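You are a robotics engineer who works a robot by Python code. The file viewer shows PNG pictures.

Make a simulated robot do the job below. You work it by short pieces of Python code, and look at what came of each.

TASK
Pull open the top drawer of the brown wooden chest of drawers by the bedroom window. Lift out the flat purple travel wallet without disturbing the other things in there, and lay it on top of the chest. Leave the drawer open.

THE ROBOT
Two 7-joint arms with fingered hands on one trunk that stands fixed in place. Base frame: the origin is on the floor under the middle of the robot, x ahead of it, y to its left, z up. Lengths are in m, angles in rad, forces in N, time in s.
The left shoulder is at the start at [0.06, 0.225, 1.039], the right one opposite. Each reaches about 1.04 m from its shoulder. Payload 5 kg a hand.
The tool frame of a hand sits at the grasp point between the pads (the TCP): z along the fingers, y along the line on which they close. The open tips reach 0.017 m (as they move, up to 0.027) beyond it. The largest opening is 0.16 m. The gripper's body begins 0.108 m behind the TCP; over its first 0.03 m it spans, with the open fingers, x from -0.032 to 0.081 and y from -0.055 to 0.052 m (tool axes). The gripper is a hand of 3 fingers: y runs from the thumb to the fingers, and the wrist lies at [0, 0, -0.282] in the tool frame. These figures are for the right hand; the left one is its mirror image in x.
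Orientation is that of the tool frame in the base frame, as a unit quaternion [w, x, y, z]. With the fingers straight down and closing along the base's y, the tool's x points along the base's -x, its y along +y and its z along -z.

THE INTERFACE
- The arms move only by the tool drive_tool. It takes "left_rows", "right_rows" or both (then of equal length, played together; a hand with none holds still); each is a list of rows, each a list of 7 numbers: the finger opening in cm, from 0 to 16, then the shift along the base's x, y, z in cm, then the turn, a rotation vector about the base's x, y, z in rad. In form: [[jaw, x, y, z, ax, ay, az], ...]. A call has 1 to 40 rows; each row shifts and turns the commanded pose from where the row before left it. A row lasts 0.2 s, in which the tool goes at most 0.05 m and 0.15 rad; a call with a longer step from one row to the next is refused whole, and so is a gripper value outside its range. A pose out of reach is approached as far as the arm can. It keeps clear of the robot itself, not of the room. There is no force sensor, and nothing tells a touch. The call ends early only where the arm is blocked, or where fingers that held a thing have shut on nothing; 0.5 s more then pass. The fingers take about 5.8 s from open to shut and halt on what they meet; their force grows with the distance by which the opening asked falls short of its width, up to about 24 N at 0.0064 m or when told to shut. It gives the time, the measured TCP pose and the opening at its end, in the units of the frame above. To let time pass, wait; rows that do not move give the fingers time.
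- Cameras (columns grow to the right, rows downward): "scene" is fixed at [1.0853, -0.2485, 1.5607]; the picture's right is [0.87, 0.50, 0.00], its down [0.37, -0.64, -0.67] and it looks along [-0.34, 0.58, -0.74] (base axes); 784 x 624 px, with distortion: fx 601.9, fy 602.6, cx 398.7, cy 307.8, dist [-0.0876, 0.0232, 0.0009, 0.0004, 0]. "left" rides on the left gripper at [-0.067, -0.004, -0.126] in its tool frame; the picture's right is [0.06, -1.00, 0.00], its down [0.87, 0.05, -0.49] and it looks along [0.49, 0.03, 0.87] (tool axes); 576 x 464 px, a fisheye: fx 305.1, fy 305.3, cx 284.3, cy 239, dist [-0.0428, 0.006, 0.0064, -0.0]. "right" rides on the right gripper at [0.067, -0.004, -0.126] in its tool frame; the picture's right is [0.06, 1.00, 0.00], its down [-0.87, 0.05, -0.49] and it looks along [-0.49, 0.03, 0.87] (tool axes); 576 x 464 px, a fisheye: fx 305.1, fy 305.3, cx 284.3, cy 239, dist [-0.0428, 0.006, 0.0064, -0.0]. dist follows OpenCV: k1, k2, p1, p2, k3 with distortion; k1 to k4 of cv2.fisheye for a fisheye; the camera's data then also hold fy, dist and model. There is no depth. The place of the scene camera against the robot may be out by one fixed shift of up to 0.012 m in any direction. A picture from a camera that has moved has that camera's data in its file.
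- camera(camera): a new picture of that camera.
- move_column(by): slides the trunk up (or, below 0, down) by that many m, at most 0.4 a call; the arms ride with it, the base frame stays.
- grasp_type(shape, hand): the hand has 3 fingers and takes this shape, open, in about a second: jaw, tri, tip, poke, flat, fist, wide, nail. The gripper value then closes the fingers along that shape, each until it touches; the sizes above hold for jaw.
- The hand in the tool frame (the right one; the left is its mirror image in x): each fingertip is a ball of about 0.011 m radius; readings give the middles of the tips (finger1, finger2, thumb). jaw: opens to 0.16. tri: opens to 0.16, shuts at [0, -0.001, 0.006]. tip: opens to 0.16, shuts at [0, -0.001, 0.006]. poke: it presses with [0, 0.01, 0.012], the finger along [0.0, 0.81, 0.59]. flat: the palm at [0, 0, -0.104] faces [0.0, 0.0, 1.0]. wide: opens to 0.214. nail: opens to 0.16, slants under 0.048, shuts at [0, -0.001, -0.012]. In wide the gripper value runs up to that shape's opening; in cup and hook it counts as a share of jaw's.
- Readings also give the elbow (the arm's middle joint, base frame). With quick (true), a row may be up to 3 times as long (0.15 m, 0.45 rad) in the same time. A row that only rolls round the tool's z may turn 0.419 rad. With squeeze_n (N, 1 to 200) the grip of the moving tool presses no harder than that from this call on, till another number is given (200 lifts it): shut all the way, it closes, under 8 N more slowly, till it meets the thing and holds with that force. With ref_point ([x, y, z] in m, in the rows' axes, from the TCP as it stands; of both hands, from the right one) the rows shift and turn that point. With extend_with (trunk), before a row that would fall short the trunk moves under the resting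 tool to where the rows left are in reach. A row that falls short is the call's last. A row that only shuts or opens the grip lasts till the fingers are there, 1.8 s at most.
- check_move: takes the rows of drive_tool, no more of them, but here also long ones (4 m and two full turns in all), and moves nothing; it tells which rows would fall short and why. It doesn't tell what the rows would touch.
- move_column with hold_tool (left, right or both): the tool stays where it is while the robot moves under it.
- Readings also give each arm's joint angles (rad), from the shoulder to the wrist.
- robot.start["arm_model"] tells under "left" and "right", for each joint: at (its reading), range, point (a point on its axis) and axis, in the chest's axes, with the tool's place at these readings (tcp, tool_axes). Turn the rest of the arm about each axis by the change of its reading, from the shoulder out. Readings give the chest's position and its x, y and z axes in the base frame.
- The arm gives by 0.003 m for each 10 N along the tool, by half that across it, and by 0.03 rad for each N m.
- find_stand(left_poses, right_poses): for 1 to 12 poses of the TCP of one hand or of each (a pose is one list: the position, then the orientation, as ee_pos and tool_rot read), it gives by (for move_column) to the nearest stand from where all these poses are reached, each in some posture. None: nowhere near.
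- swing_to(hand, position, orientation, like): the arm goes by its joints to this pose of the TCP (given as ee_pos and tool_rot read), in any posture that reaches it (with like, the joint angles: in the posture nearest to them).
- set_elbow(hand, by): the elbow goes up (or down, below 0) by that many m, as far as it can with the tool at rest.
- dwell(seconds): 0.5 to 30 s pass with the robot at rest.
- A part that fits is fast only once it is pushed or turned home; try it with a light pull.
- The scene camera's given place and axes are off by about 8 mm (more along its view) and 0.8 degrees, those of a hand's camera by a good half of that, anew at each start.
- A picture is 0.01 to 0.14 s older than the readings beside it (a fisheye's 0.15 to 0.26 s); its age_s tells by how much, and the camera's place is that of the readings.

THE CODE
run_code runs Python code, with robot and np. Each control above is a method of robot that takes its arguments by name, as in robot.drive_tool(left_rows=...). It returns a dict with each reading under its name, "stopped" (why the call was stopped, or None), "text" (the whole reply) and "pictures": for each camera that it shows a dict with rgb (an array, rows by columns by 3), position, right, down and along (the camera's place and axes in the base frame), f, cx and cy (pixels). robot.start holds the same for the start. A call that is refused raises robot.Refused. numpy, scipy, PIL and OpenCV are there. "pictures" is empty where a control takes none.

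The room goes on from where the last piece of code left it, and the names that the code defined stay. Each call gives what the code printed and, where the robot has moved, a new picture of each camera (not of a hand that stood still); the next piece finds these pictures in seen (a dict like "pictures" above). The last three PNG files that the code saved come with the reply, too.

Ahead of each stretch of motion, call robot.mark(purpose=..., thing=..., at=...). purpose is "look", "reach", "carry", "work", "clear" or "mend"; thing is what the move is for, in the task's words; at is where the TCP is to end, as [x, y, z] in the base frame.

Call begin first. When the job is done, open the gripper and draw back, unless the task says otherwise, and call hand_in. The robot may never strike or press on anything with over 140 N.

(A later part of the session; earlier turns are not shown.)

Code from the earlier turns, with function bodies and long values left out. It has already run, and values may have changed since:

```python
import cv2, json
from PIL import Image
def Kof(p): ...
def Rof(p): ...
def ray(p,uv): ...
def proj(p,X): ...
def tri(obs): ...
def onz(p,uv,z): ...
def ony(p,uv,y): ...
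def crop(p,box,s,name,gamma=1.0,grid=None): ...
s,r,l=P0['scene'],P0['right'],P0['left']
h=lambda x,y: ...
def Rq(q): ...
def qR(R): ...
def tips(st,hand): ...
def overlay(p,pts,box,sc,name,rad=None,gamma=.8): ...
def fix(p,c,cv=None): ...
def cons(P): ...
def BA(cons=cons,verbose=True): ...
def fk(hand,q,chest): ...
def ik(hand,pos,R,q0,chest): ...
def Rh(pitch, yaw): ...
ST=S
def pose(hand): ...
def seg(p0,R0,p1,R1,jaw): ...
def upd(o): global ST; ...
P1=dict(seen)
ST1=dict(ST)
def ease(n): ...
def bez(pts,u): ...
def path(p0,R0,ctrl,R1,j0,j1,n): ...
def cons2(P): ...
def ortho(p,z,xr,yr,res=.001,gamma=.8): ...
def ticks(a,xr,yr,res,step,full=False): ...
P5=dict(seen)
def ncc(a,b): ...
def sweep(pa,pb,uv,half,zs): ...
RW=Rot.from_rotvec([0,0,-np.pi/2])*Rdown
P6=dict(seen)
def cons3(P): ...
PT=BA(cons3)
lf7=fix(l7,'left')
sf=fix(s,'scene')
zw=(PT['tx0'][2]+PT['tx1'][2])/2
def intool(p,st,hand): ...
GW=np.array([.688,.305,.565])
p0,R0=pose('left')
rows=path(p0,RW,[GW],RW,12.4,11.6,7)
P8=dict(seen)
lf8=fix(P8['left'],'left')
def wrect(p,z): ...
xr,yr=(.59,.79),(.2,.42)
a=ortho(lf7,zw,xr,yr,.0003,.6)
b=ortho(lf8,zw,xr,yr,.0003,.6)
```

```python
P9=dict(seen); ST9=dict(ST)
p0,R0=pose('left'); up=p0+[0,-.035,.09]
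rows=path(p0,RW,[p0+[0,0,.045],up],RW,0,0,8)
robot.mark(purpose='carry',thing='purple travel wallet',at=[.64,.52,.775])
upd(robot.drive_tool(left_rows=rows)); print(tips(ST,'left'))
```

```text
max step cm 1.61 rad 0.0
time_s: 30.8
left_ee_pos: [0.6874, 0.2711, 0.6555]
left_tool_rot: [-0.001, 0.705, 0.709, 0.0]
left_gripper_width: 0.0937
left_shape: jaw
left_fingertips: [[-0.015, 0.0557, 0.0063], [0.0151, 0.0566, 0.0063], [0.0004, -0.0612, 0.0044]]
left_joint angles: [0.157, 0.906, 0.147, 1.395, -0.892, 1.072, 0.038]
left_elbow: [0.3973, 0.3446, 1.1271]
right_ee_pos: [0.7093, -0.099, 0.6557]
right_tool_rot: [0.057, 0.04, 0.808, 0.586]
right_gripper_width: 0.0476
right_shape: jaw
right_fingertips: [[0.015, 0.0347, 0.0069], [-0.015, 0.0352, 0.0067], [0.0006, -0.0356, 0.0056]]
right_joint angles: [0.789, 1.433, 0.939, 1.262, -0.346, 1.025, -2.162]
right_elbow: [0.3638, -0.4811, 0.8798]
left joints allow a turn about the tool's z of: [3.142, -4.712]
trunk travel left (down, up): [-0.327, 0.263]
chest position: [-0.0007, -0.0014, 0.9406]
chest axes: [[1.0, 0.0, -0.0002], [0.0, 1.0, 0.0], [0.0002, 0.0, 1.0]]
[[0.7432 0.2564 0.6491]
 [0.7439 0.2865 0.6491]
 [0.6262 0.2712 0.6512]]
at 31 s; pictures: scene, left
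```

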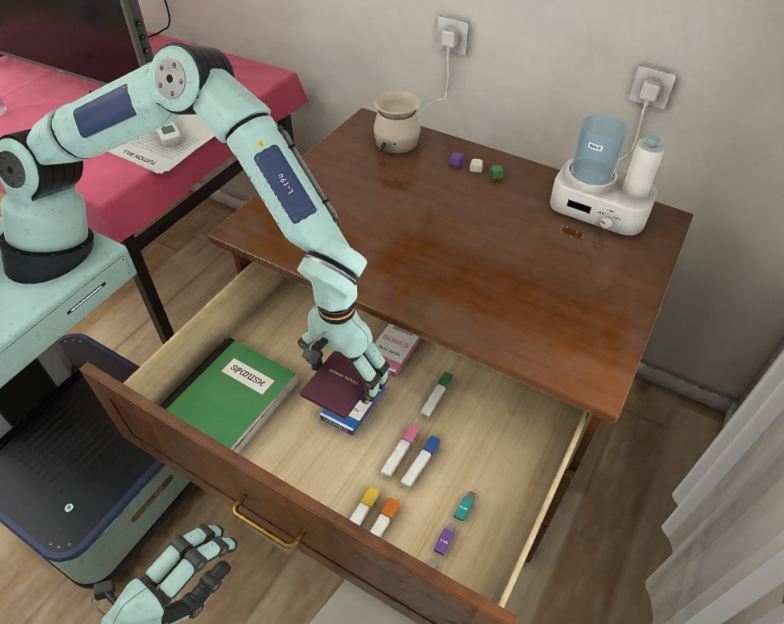

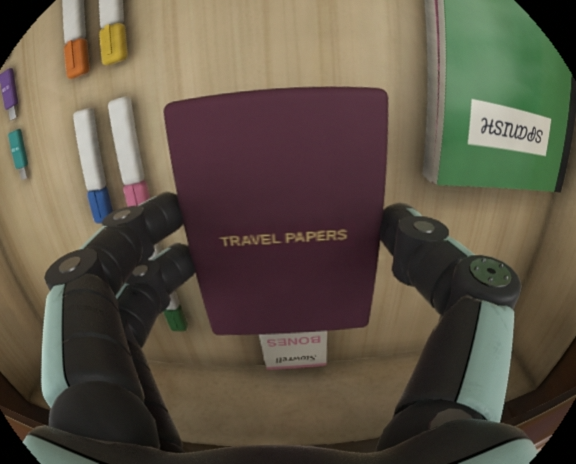

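```python
P10=dict(seen); ST10=dict(ST)
l1=fix(P1['left'],'left'); t1=tips(ST1,'left')
pts=[]
for zt in (.745,.755,.765):
    m=t1.copy(); m[:,2]=2*zt-m[:,2]; print(zt,proj(l1,m).round(1).tolist())
m=t1.copy(); m[:,2]=2*.755-m[:,2]
q=dict(l1); a=l1['rgb'].astype(float); d=a[...,2]-cv2.GaussianBlur(a[...,2],(0,0),30); q['rgb']=np.dstack([np.clip(128+8*cv2.GaussianBlur(d,(0,0),1),0,255)]*3).astype(np.uint8)
overlay(q,m,(150,90,410,210),5,'a.png',.011,1)
crop(P1['left'],(370,340,440,400),10,'b.png',.7,10)
print(proj(l1,PT['c0']))
p0,R0=pose('left'); PL=np.array([.64,.52,.785])
rowsC=path(p0,RW,[np.array([.687,.255,.80]),np.array([.68,.23,.89]),np.array([.64,.52,.88]),PL],RW,0,0,20)
print(robot.check_move(left_rows=rowsC)['text'])
p=p0.copy()
for w in rowsC:
    p=p+np.array(w[1:4])/100; print(p.round(3),'gap y %.3f z %.3f'%(.367-p[1]-.07,p[2]-.018-.756))
```

```text
0.745 [[197.7, 144.4], [201.6, 169.3], [363.6, 146.0]]
0.755 [[192.7, 148.3], [197.0, 174.6], [368.3, 150.0]]
0.765 [[187.3, 152.7], [192.0, 180.4], [373.5, 154.4]]
[[406.6191 370.4467]]
max step cm 3.13 rad 0.0
every row is in reach
left fingertips at the last pose, as now bent (base frame): [[0.696, 0.505, 0.779], [0.696, 0.535, 0.778], [0.578, 0.52, 0.78]]
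[0.687 0.27  0.668] gap y 0.027 z -0.106
[0.687 0.268 0.685] gap y 0.029 z -0.089
[0.687 0.266 0.706] gap y 0.031 z -0.068
[0.686 0.264 0.728] gap y 0.033 z -0.046
[0.685 0.265 0.752] gap y 0.032 z -0.022
[0.683 0.268 0.775] gap y 0.029 z 0.001
[0.681 0.275 0.797] gap y 0.022 z 0.023
[0.678 0.288 0.816] gap y 0.009 z 0.042
[0.674 0.306 0.832] gap y -0.009 z 0.058
[0.67  0.329 0.844] gap y -0.032 z 0.070
[0.665 0.357 0.851] gap y -0.060 z 0.077
[0.66  0.388 0.854] gap y -0.091 z 0.080
[0.655 0.418 0.852] gap y -0.121 z 0.078
[0.65  0.448 0.847] gap y -0.151 z 0.073
[0.647 0.473 0.838] gap y -0.176 z 0.064
[0.644 0.493 0.827] gap y -0.196 z 0.053
[0.642 0.507 0.816] gap y -0.210 z 0.042
[0.641 0.515 0.804] gap y -0.218 z 0.030
[0.64  0.519 0.793] gap y -0.222 z 0.019
[0.64  0.52  0.785] gap y -0.223 z 0.011
at 31 s; pictures: scene, a.png, b.png
```

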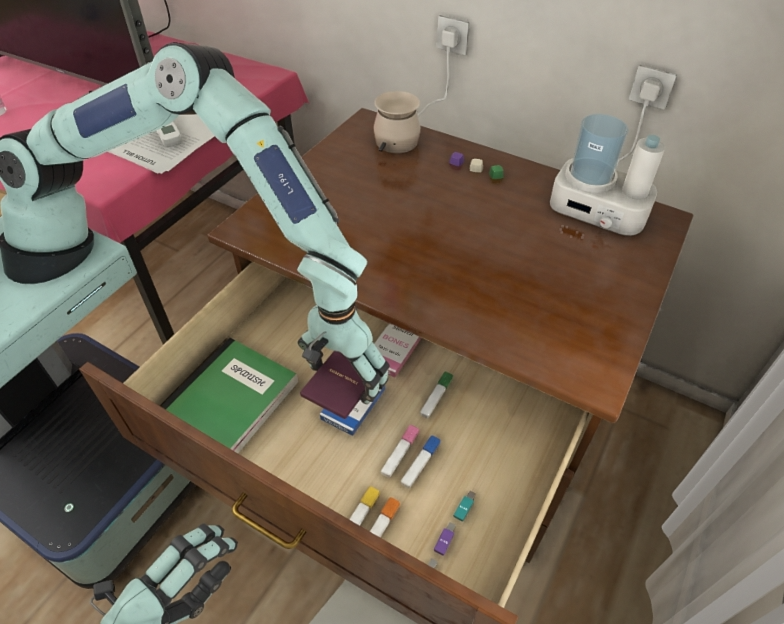

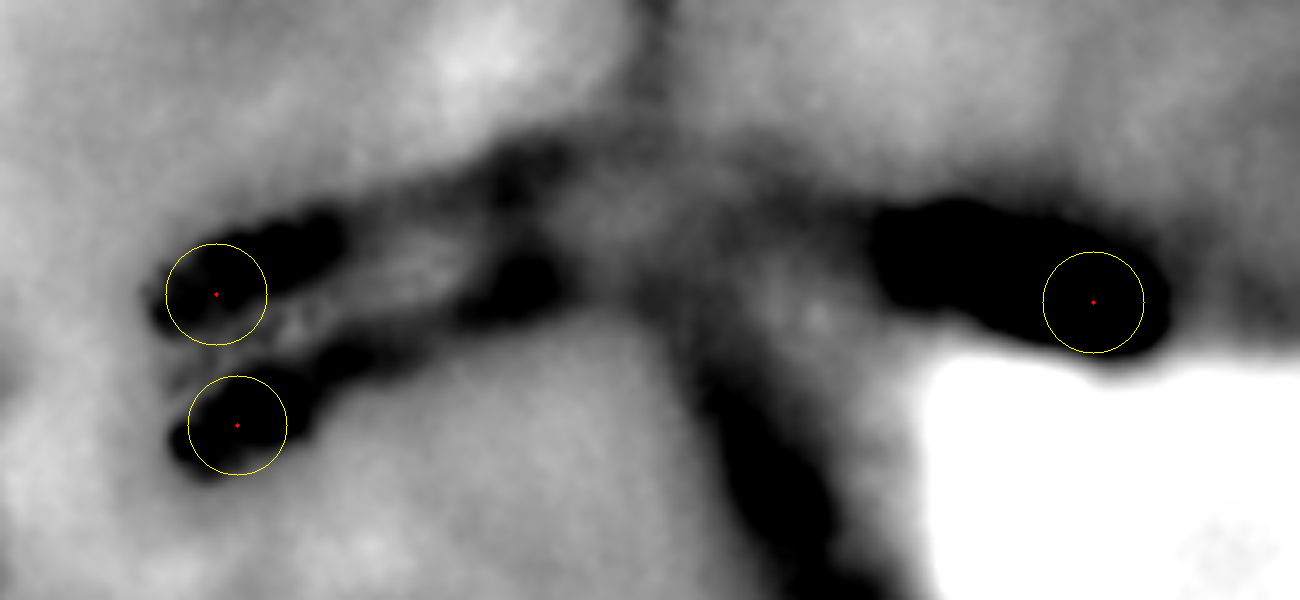

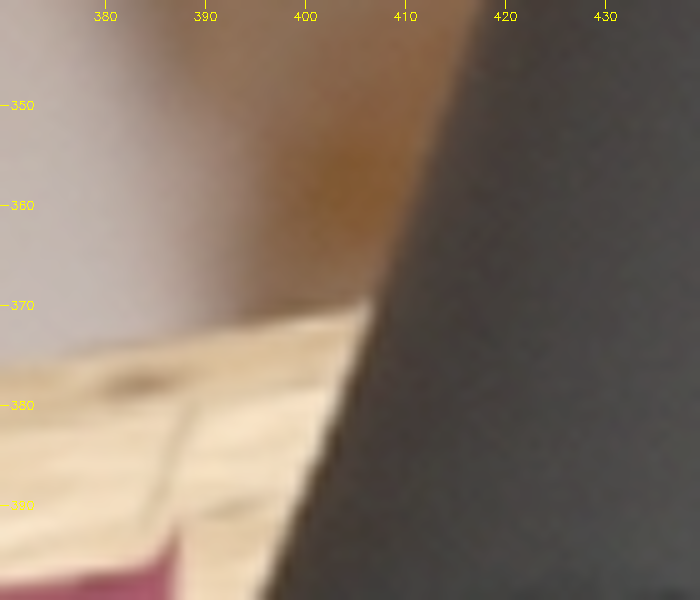

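```python
PL=np.array([.64,.52,.79])
rowsC=path(p0,RW,[np.array([.687,.255,.80]),np.array([.68,.23,.89]),np.array([.64,.52,.88]),PL],RW,0,0,20)
robot.mark(purpose='carry',thing='purple travel wallet',at=[.64,.52,.776])
upd(robot.drive_tool(left_rows=rowsC)); print(tips(ST,'left'))
```

```text
max step cm 3.13 rad 0.0
time_s: 35.2
left_ee_pos: [0.6384, 0.5189, 0.7894]
left_tool_rot: [-0.002, 0.705, 0.709, 0.0]
left_gripper_width: 0.0936
left_shape: jaw
left_fingertips: [[-0.015, 0.0557, 0.0063], [0.0151, 0.0566, 0.0063], [0.0004, -0.0612, 0.0044]]
left_joint angles: [0.438, 0.658, 0.103, 1.225, -0.82, 1.382, -0.597]
left_elbow: [0.3127, 0.4321, 1.1772]
right_ee_pos: [0.7093, -0.099, 0.6557]
right_tool_rot: [0.057, 0.041, 0.807, 0.586]
right_gripper_width: 0.0476
right_shape: jaw
right_fingertips: [[0.015, 0.0347, 0.0069], [-0.015, 0.0352, 0.0067], [0.0006, -0.0356, 0.0056]]
right_joint angles: [0.789, 1.433, 0.939, 1.262, -0.346, 1.025, -2.162]
right_elbow: [0.3638, -0.4811, 0.8798]
left joints allow a turn about the tool's z of: [2.443, -5.411]
trunk travel left (down, up): [-0.327, 0.263]
chest position: [-0.0007, -0.0013, 0.9404]
chest axes: [[1.0, 0.0, -0.0002], [0.0, 1.0, -0.0001], [0.0002, 0.0001, 1.0]]
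[[0.6942 0.5042 0.7829]
 [0.6949 0.5343 0.783 ]
 [0.5772 0.519  0.7852]]
at 35 s; pictures: scene, left
```

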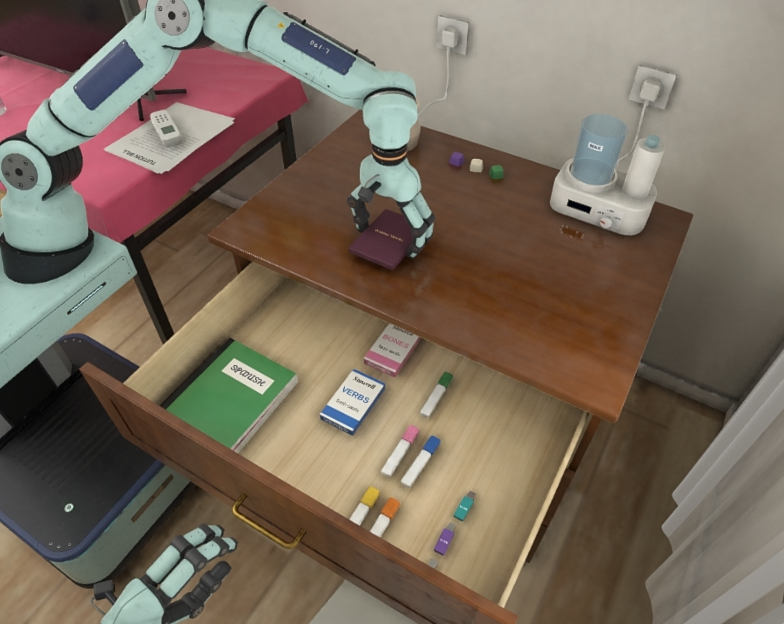

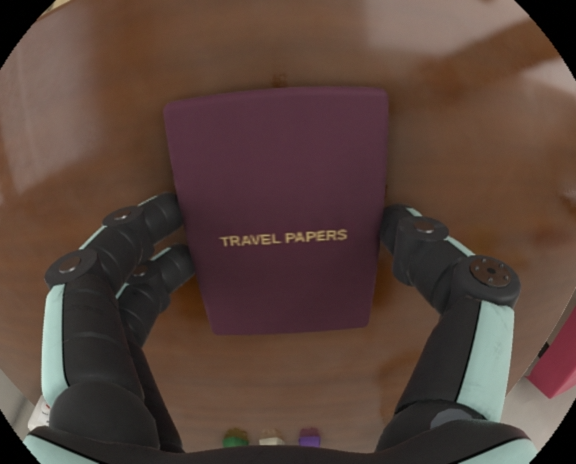

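```python
P11=dict(seen); ST11=dict(ST)
crop(P11['scene'],(330,190,450,300),9,'a.png',.6,10)
q=dict(P11['scene']); d=P11['scene']['rgb'].astype(float)-P6['scene']['rgb']; q['rgb']=np.clip(128+6*cv2.GaussianBlur(d,(0,0),.7),0,255).astype(np.uint8)
crop(q,(330,190,450,300),9,'b.png',1,10)
l11=fix(P11['left'],'left'); l0=fix(l,'left')
for z in (.75,.755,.76,.765):
    print(z,'front',onz(l0,h(829,150),z)[:2],onz(l1,(464.5,80),z)[:2],onz(l11,(58,6),z)[:2],'side',onz(l0,h(500,661),z)[:2],onz(l1,(260,385),z)[:2],onz(l11,(552,335),z)[:2])
yf=.5189-.0683
for z in (.776,2*.75-.776,2*.755-.776,2*.76-.776): print(round(z,3),proj(sf,[[.587,yf,z],[.685,yf,z]]).round(1).tolist())
```

```text
0.75 front [0.6449 0.363 ] [0.6429 0.3607] [0.7702 0.3631] side [0.2917 0.5824] [0.2882 0.5624] [0.2865 0.7148]
0.755 front [0.6447 0.3652] [0.6427 0.364 ] [0.766  0.3656] side [0.2969 0.5813] [0.2958 0.5612] [0.2969 0.7069]
0.76 front [0.6445 0.3674] [0.6424 0.3673] [0.7619 0.3682] side [0.3022 0.5802] [0.3035 0.56  ] [0.3073 0.6989]
0.765 front [0.6443 0.3697] [0.6422 0.3706] [0.7577 0.3708] side [0.3074 0.579 ] [0.3111 0.5588] [0.3177 0.6909]
0.776 [[347.3, 251.7], [391.3, 269.8]]
0.724 [[348.7, 271.1], [391.3, 289.1]]
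0.734 [[348.4, 267.4], [391.3, 285.5]]
0.744 [[348.2, 263.7], [391.3, 281.8]]
at 35 s; pictures: a.png, b.png
```

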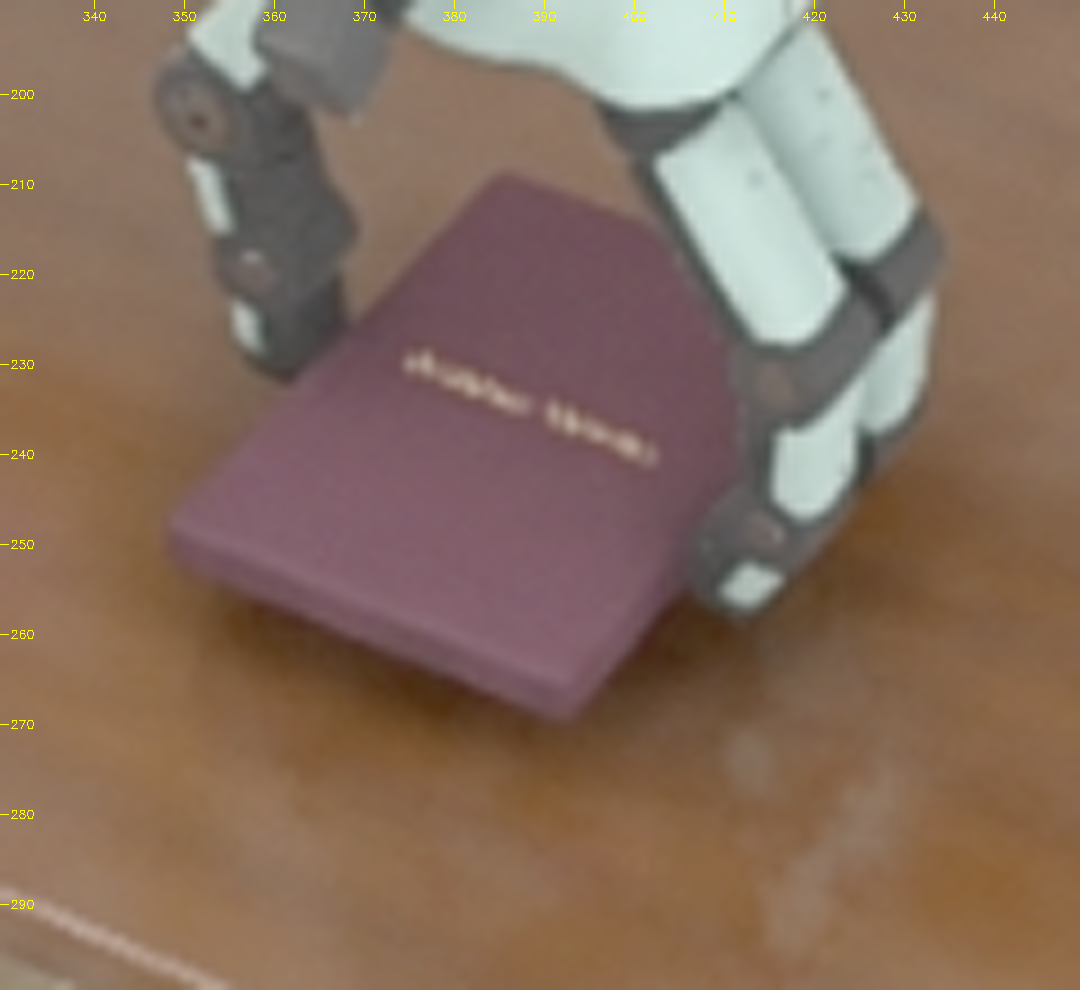

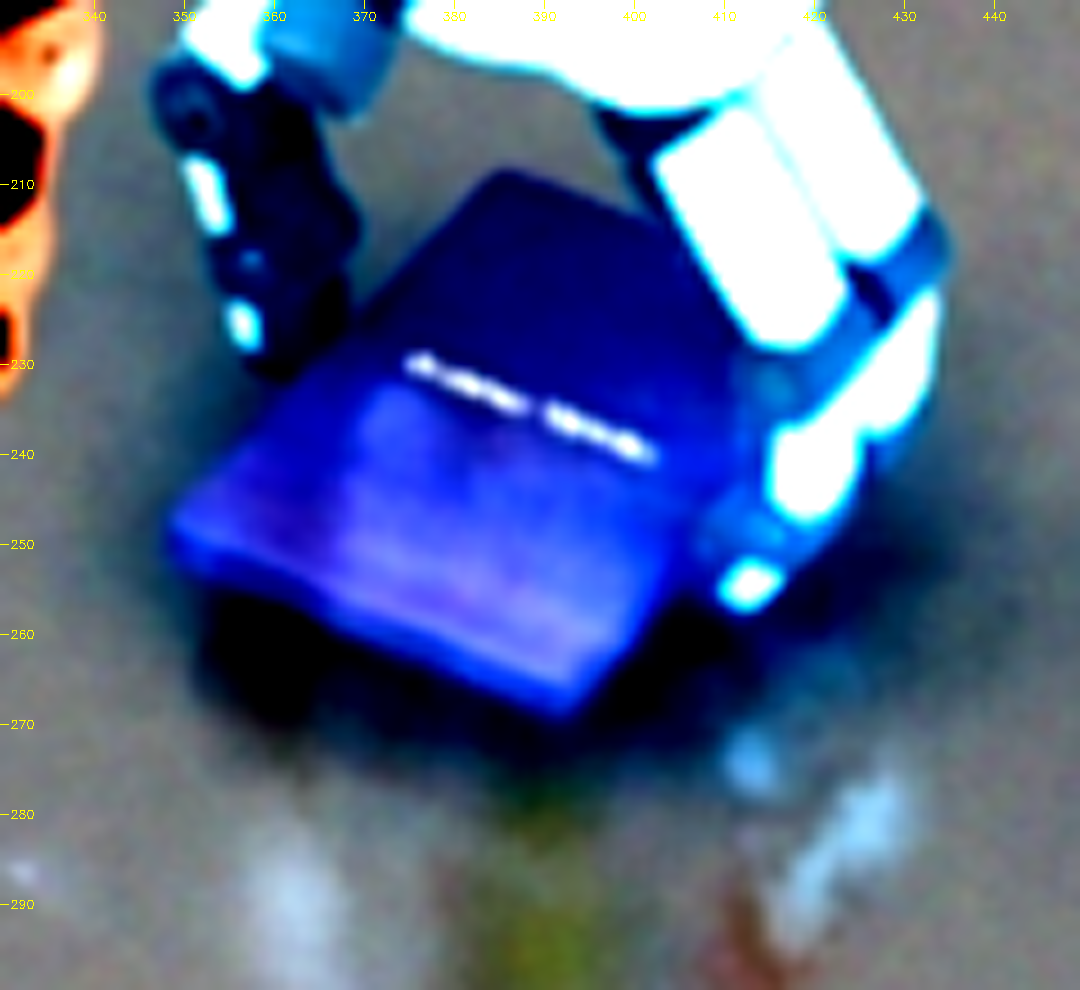

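```python
robot.mark(purpose='carry',thing='purple travel wallet',at=[.639,.519,.774])
upd(robot.drive_tool(left_rows=[[0,0,0,-.45,0,0,0],[0,0,0,-.5,0,0,0],[0,0,0,-.35,0,0,0],[0,0,0,-.2,0,0,0]])); print(tips(ST,'left'))
if ST['left_ee_pos'][2]<.7765 and not ST['stopped']:
    robot.mark(purpose='clear',thing='purple travel wallet',at=[.62,.50,.89])
    upd(robot.drive_tool(left_rows=[[11.8,0,0,0,0,0,0]])); print(tips(ST,'left'))
```

```text
time_s: 36.3
left_ee_pos: [0.6396, 0.5196, 0.778]
left_tool_rot: [0.003, 0.705, 0.71, 0.003]
left_gripper_width: 0.0929
left_shape: jaw
left_fingertips: [[-0.015, 0.0557, 0.0063], [0.0151, 0.0566, 0.0063], [0.0004, -0.0612, 0.0044]]
left_joint angles: [0.45, 0.661, 0.108, 1.246, -0.806, 1.333, -0.578]
left_elbow: [0.3113, 0.4354, 1.1768]
right_ee_pos: [0.7091, -0.0991, 0.6557]
right_tool_rot: [0.057, 0.039, 0.807, 0.587]
right_gripper_width: 0.0476
right_shape: jaw
right_fingertips: [[0.015, 0.0347, 0.0069], [-0.015, 0.0352, 0.0067], [0.0006, -0.0356, 0.0056]]
right_joint angles: [0.791, 1.433, 0.939, 1.262, -0.346, 1.025, -2.162]
right_elbow: [0.3638, -0.4811, 0.8798]
left joints allow a turn about the tool's z of: [2.443, -5.236]
trunk travel left (down, up): [-0.327, 0.263]
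chest position: [-0.0011, -0.0016, 0.9405]
chest axes: [[1.0, 0.0001, 0.0002], [-0.0001, 1.0, 0.0002], [-0.0002, -0.0002, 1.0]]
[[0.6955 0.505  0.7722]
 [0.6961 0.5351 0.7722]
 [0.5784 0.5196 0.7731]]
at 36 s; pictures: scene, left
```

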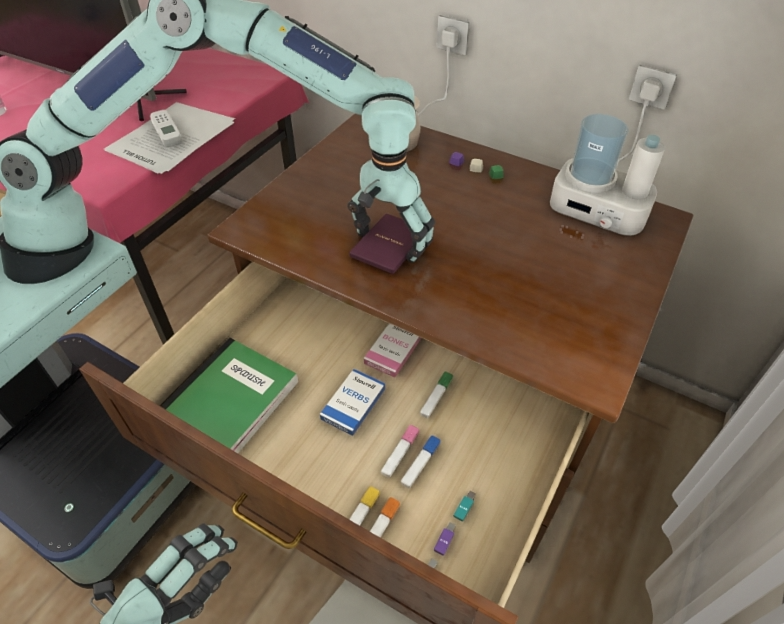

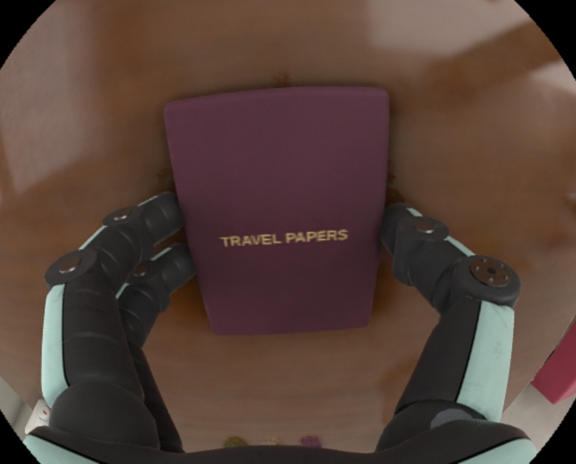

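```python
p0,R0=pose('left'); end=p0+[-.02,-.015,.125]
rows=[[9.9,0,0,.25,0,0,0],[11.8,0,0,0,0,0,0]]+path(p0,RW,[p0+[0,0,.08],end],RW,11.8,14,8)
robot.mark(purpose='clear',thing='purple travel wallet',at=list(end))
upd(robot.drive_tool(left_rows=rows)); print(tips(ST,'left'))
```

```text
max step cm 2.16 rad 0.0
time_s: 39.8
left_ee_pos: [0.6197, 0.5038, 0.9032]
left_tool_rot: [0.0, 0.706, 0.708, -0.001]
left_gripper_width: 0.1392
left_shape: jaw
left_fingertips: [[-0.0152, 0.0814, 0.0062], [0.0158, 0.0808, 0.0062], [0.0001, -0.082, 0.0046]]
left_joint angles: [0.375, 0.515, 0.112, 1.182, -0.887, 1.63, -0.698]
left_elbow: [0.2742, 0.4143, 1.2217]
right_ee_pos: [0.7093, -0.099, 0.6557]
right_tool_rot: [0.057, 0.039, 0.807, 0.586]
right_gripper_width: 0.0476
right_shape: jaw
right_fingertips: [[0.015, 0.0347, 0.0069], [-0.015, 0.0352, 0.0067], [0.0006, -0.0356, 0.0056]]
right_joint angles: [0.791, 1.431, 0.939, 1.262, -0.346, 1.025, -2.161]
right_elbow: [0.3638, -0.4811, 0.8798]
left joints allow a turn about the tool's z of: [2.269, -5.411]
trunk travel left (down, up): [-0.327, 0.263]
chest position: [-0.0002, 0.0001, 0.9389]
chest axes: [[1.0, 0.0, -0.0001], [0.0, 1.0, 0.0], [0.0001, 0.0, 1.0]]
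[[0.7011 0.4888 0.8969]
 [0.7004 0.5198 0.8969]
 [0.5377 0.5037 0.8987]]
at 40 s; pictures: scene, left
```

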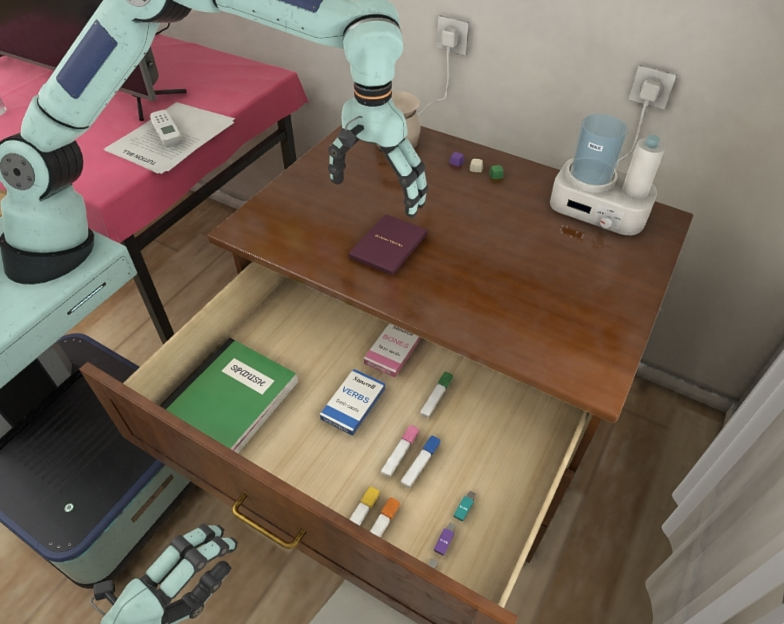

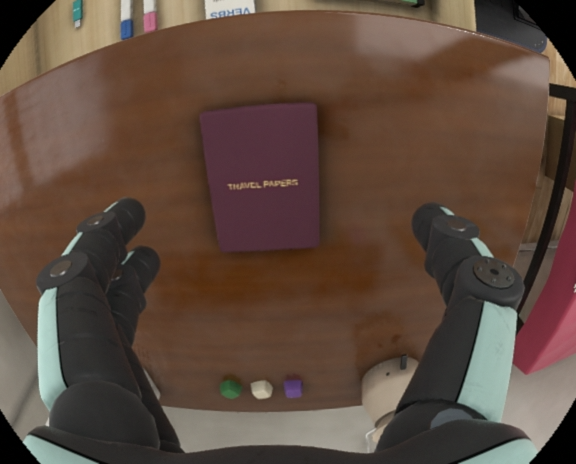

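```python
a=seen['scene']['rgb'].astype(float); b=P5['scene']['rgb'].astype(float)
Image.fromarray(np.clip(np.abs(a-b)*3,0,255).astype(np.uint8)).resize((1176,936)).save('a.png')
lz=fix(seen['left'],'left'); print([onz(lz,uv,.773).round(3) for uv in [(200,112),(317,102),(319,246),(220,251)]])
```

```text
[array([0.683, 0.451, 0.773]), array([0.585, 0.451, 0.773]), array([0.586, 0.588, 0.773]), array([0.684, 0.587, 0.773])]
at 40 s; pictures: a.png
```

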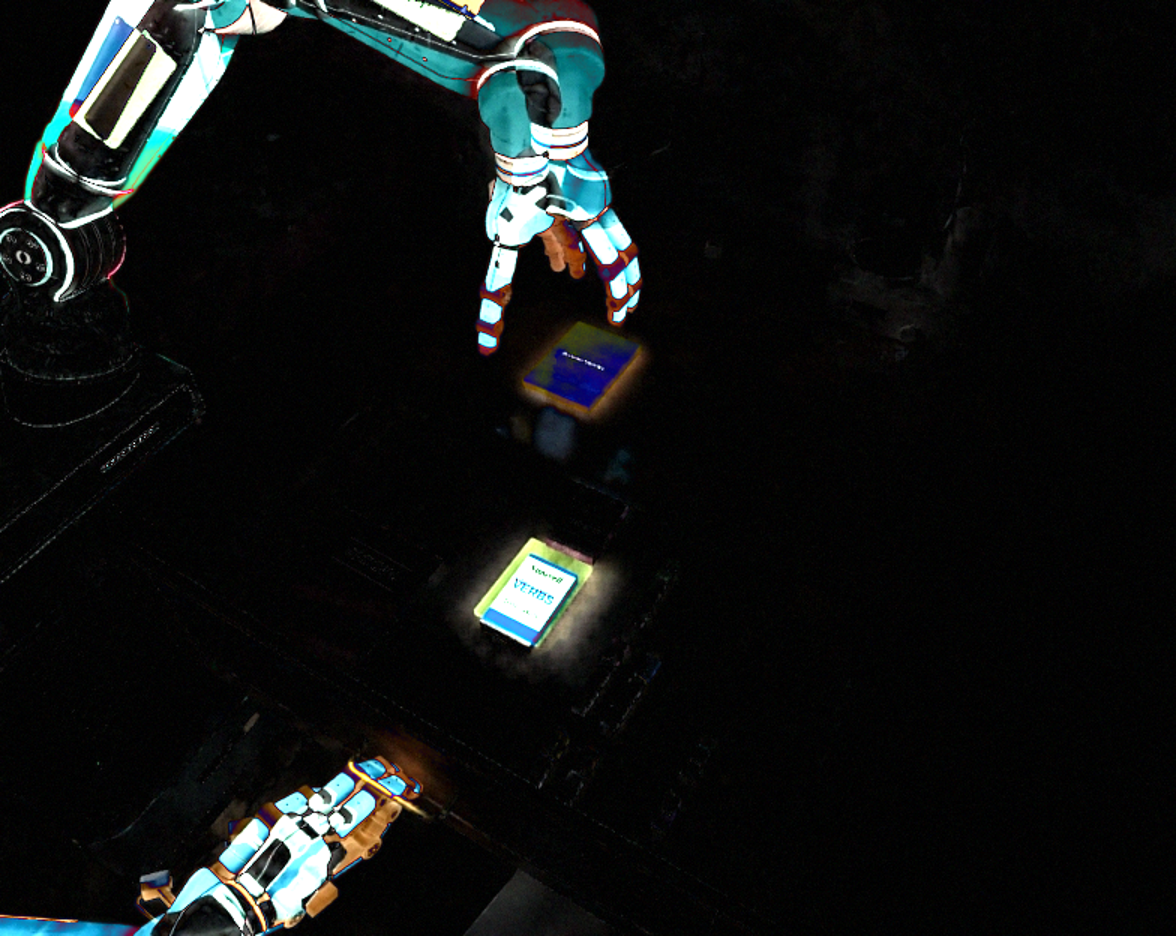

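Request:
hand_in()

```text
Handed in.
```

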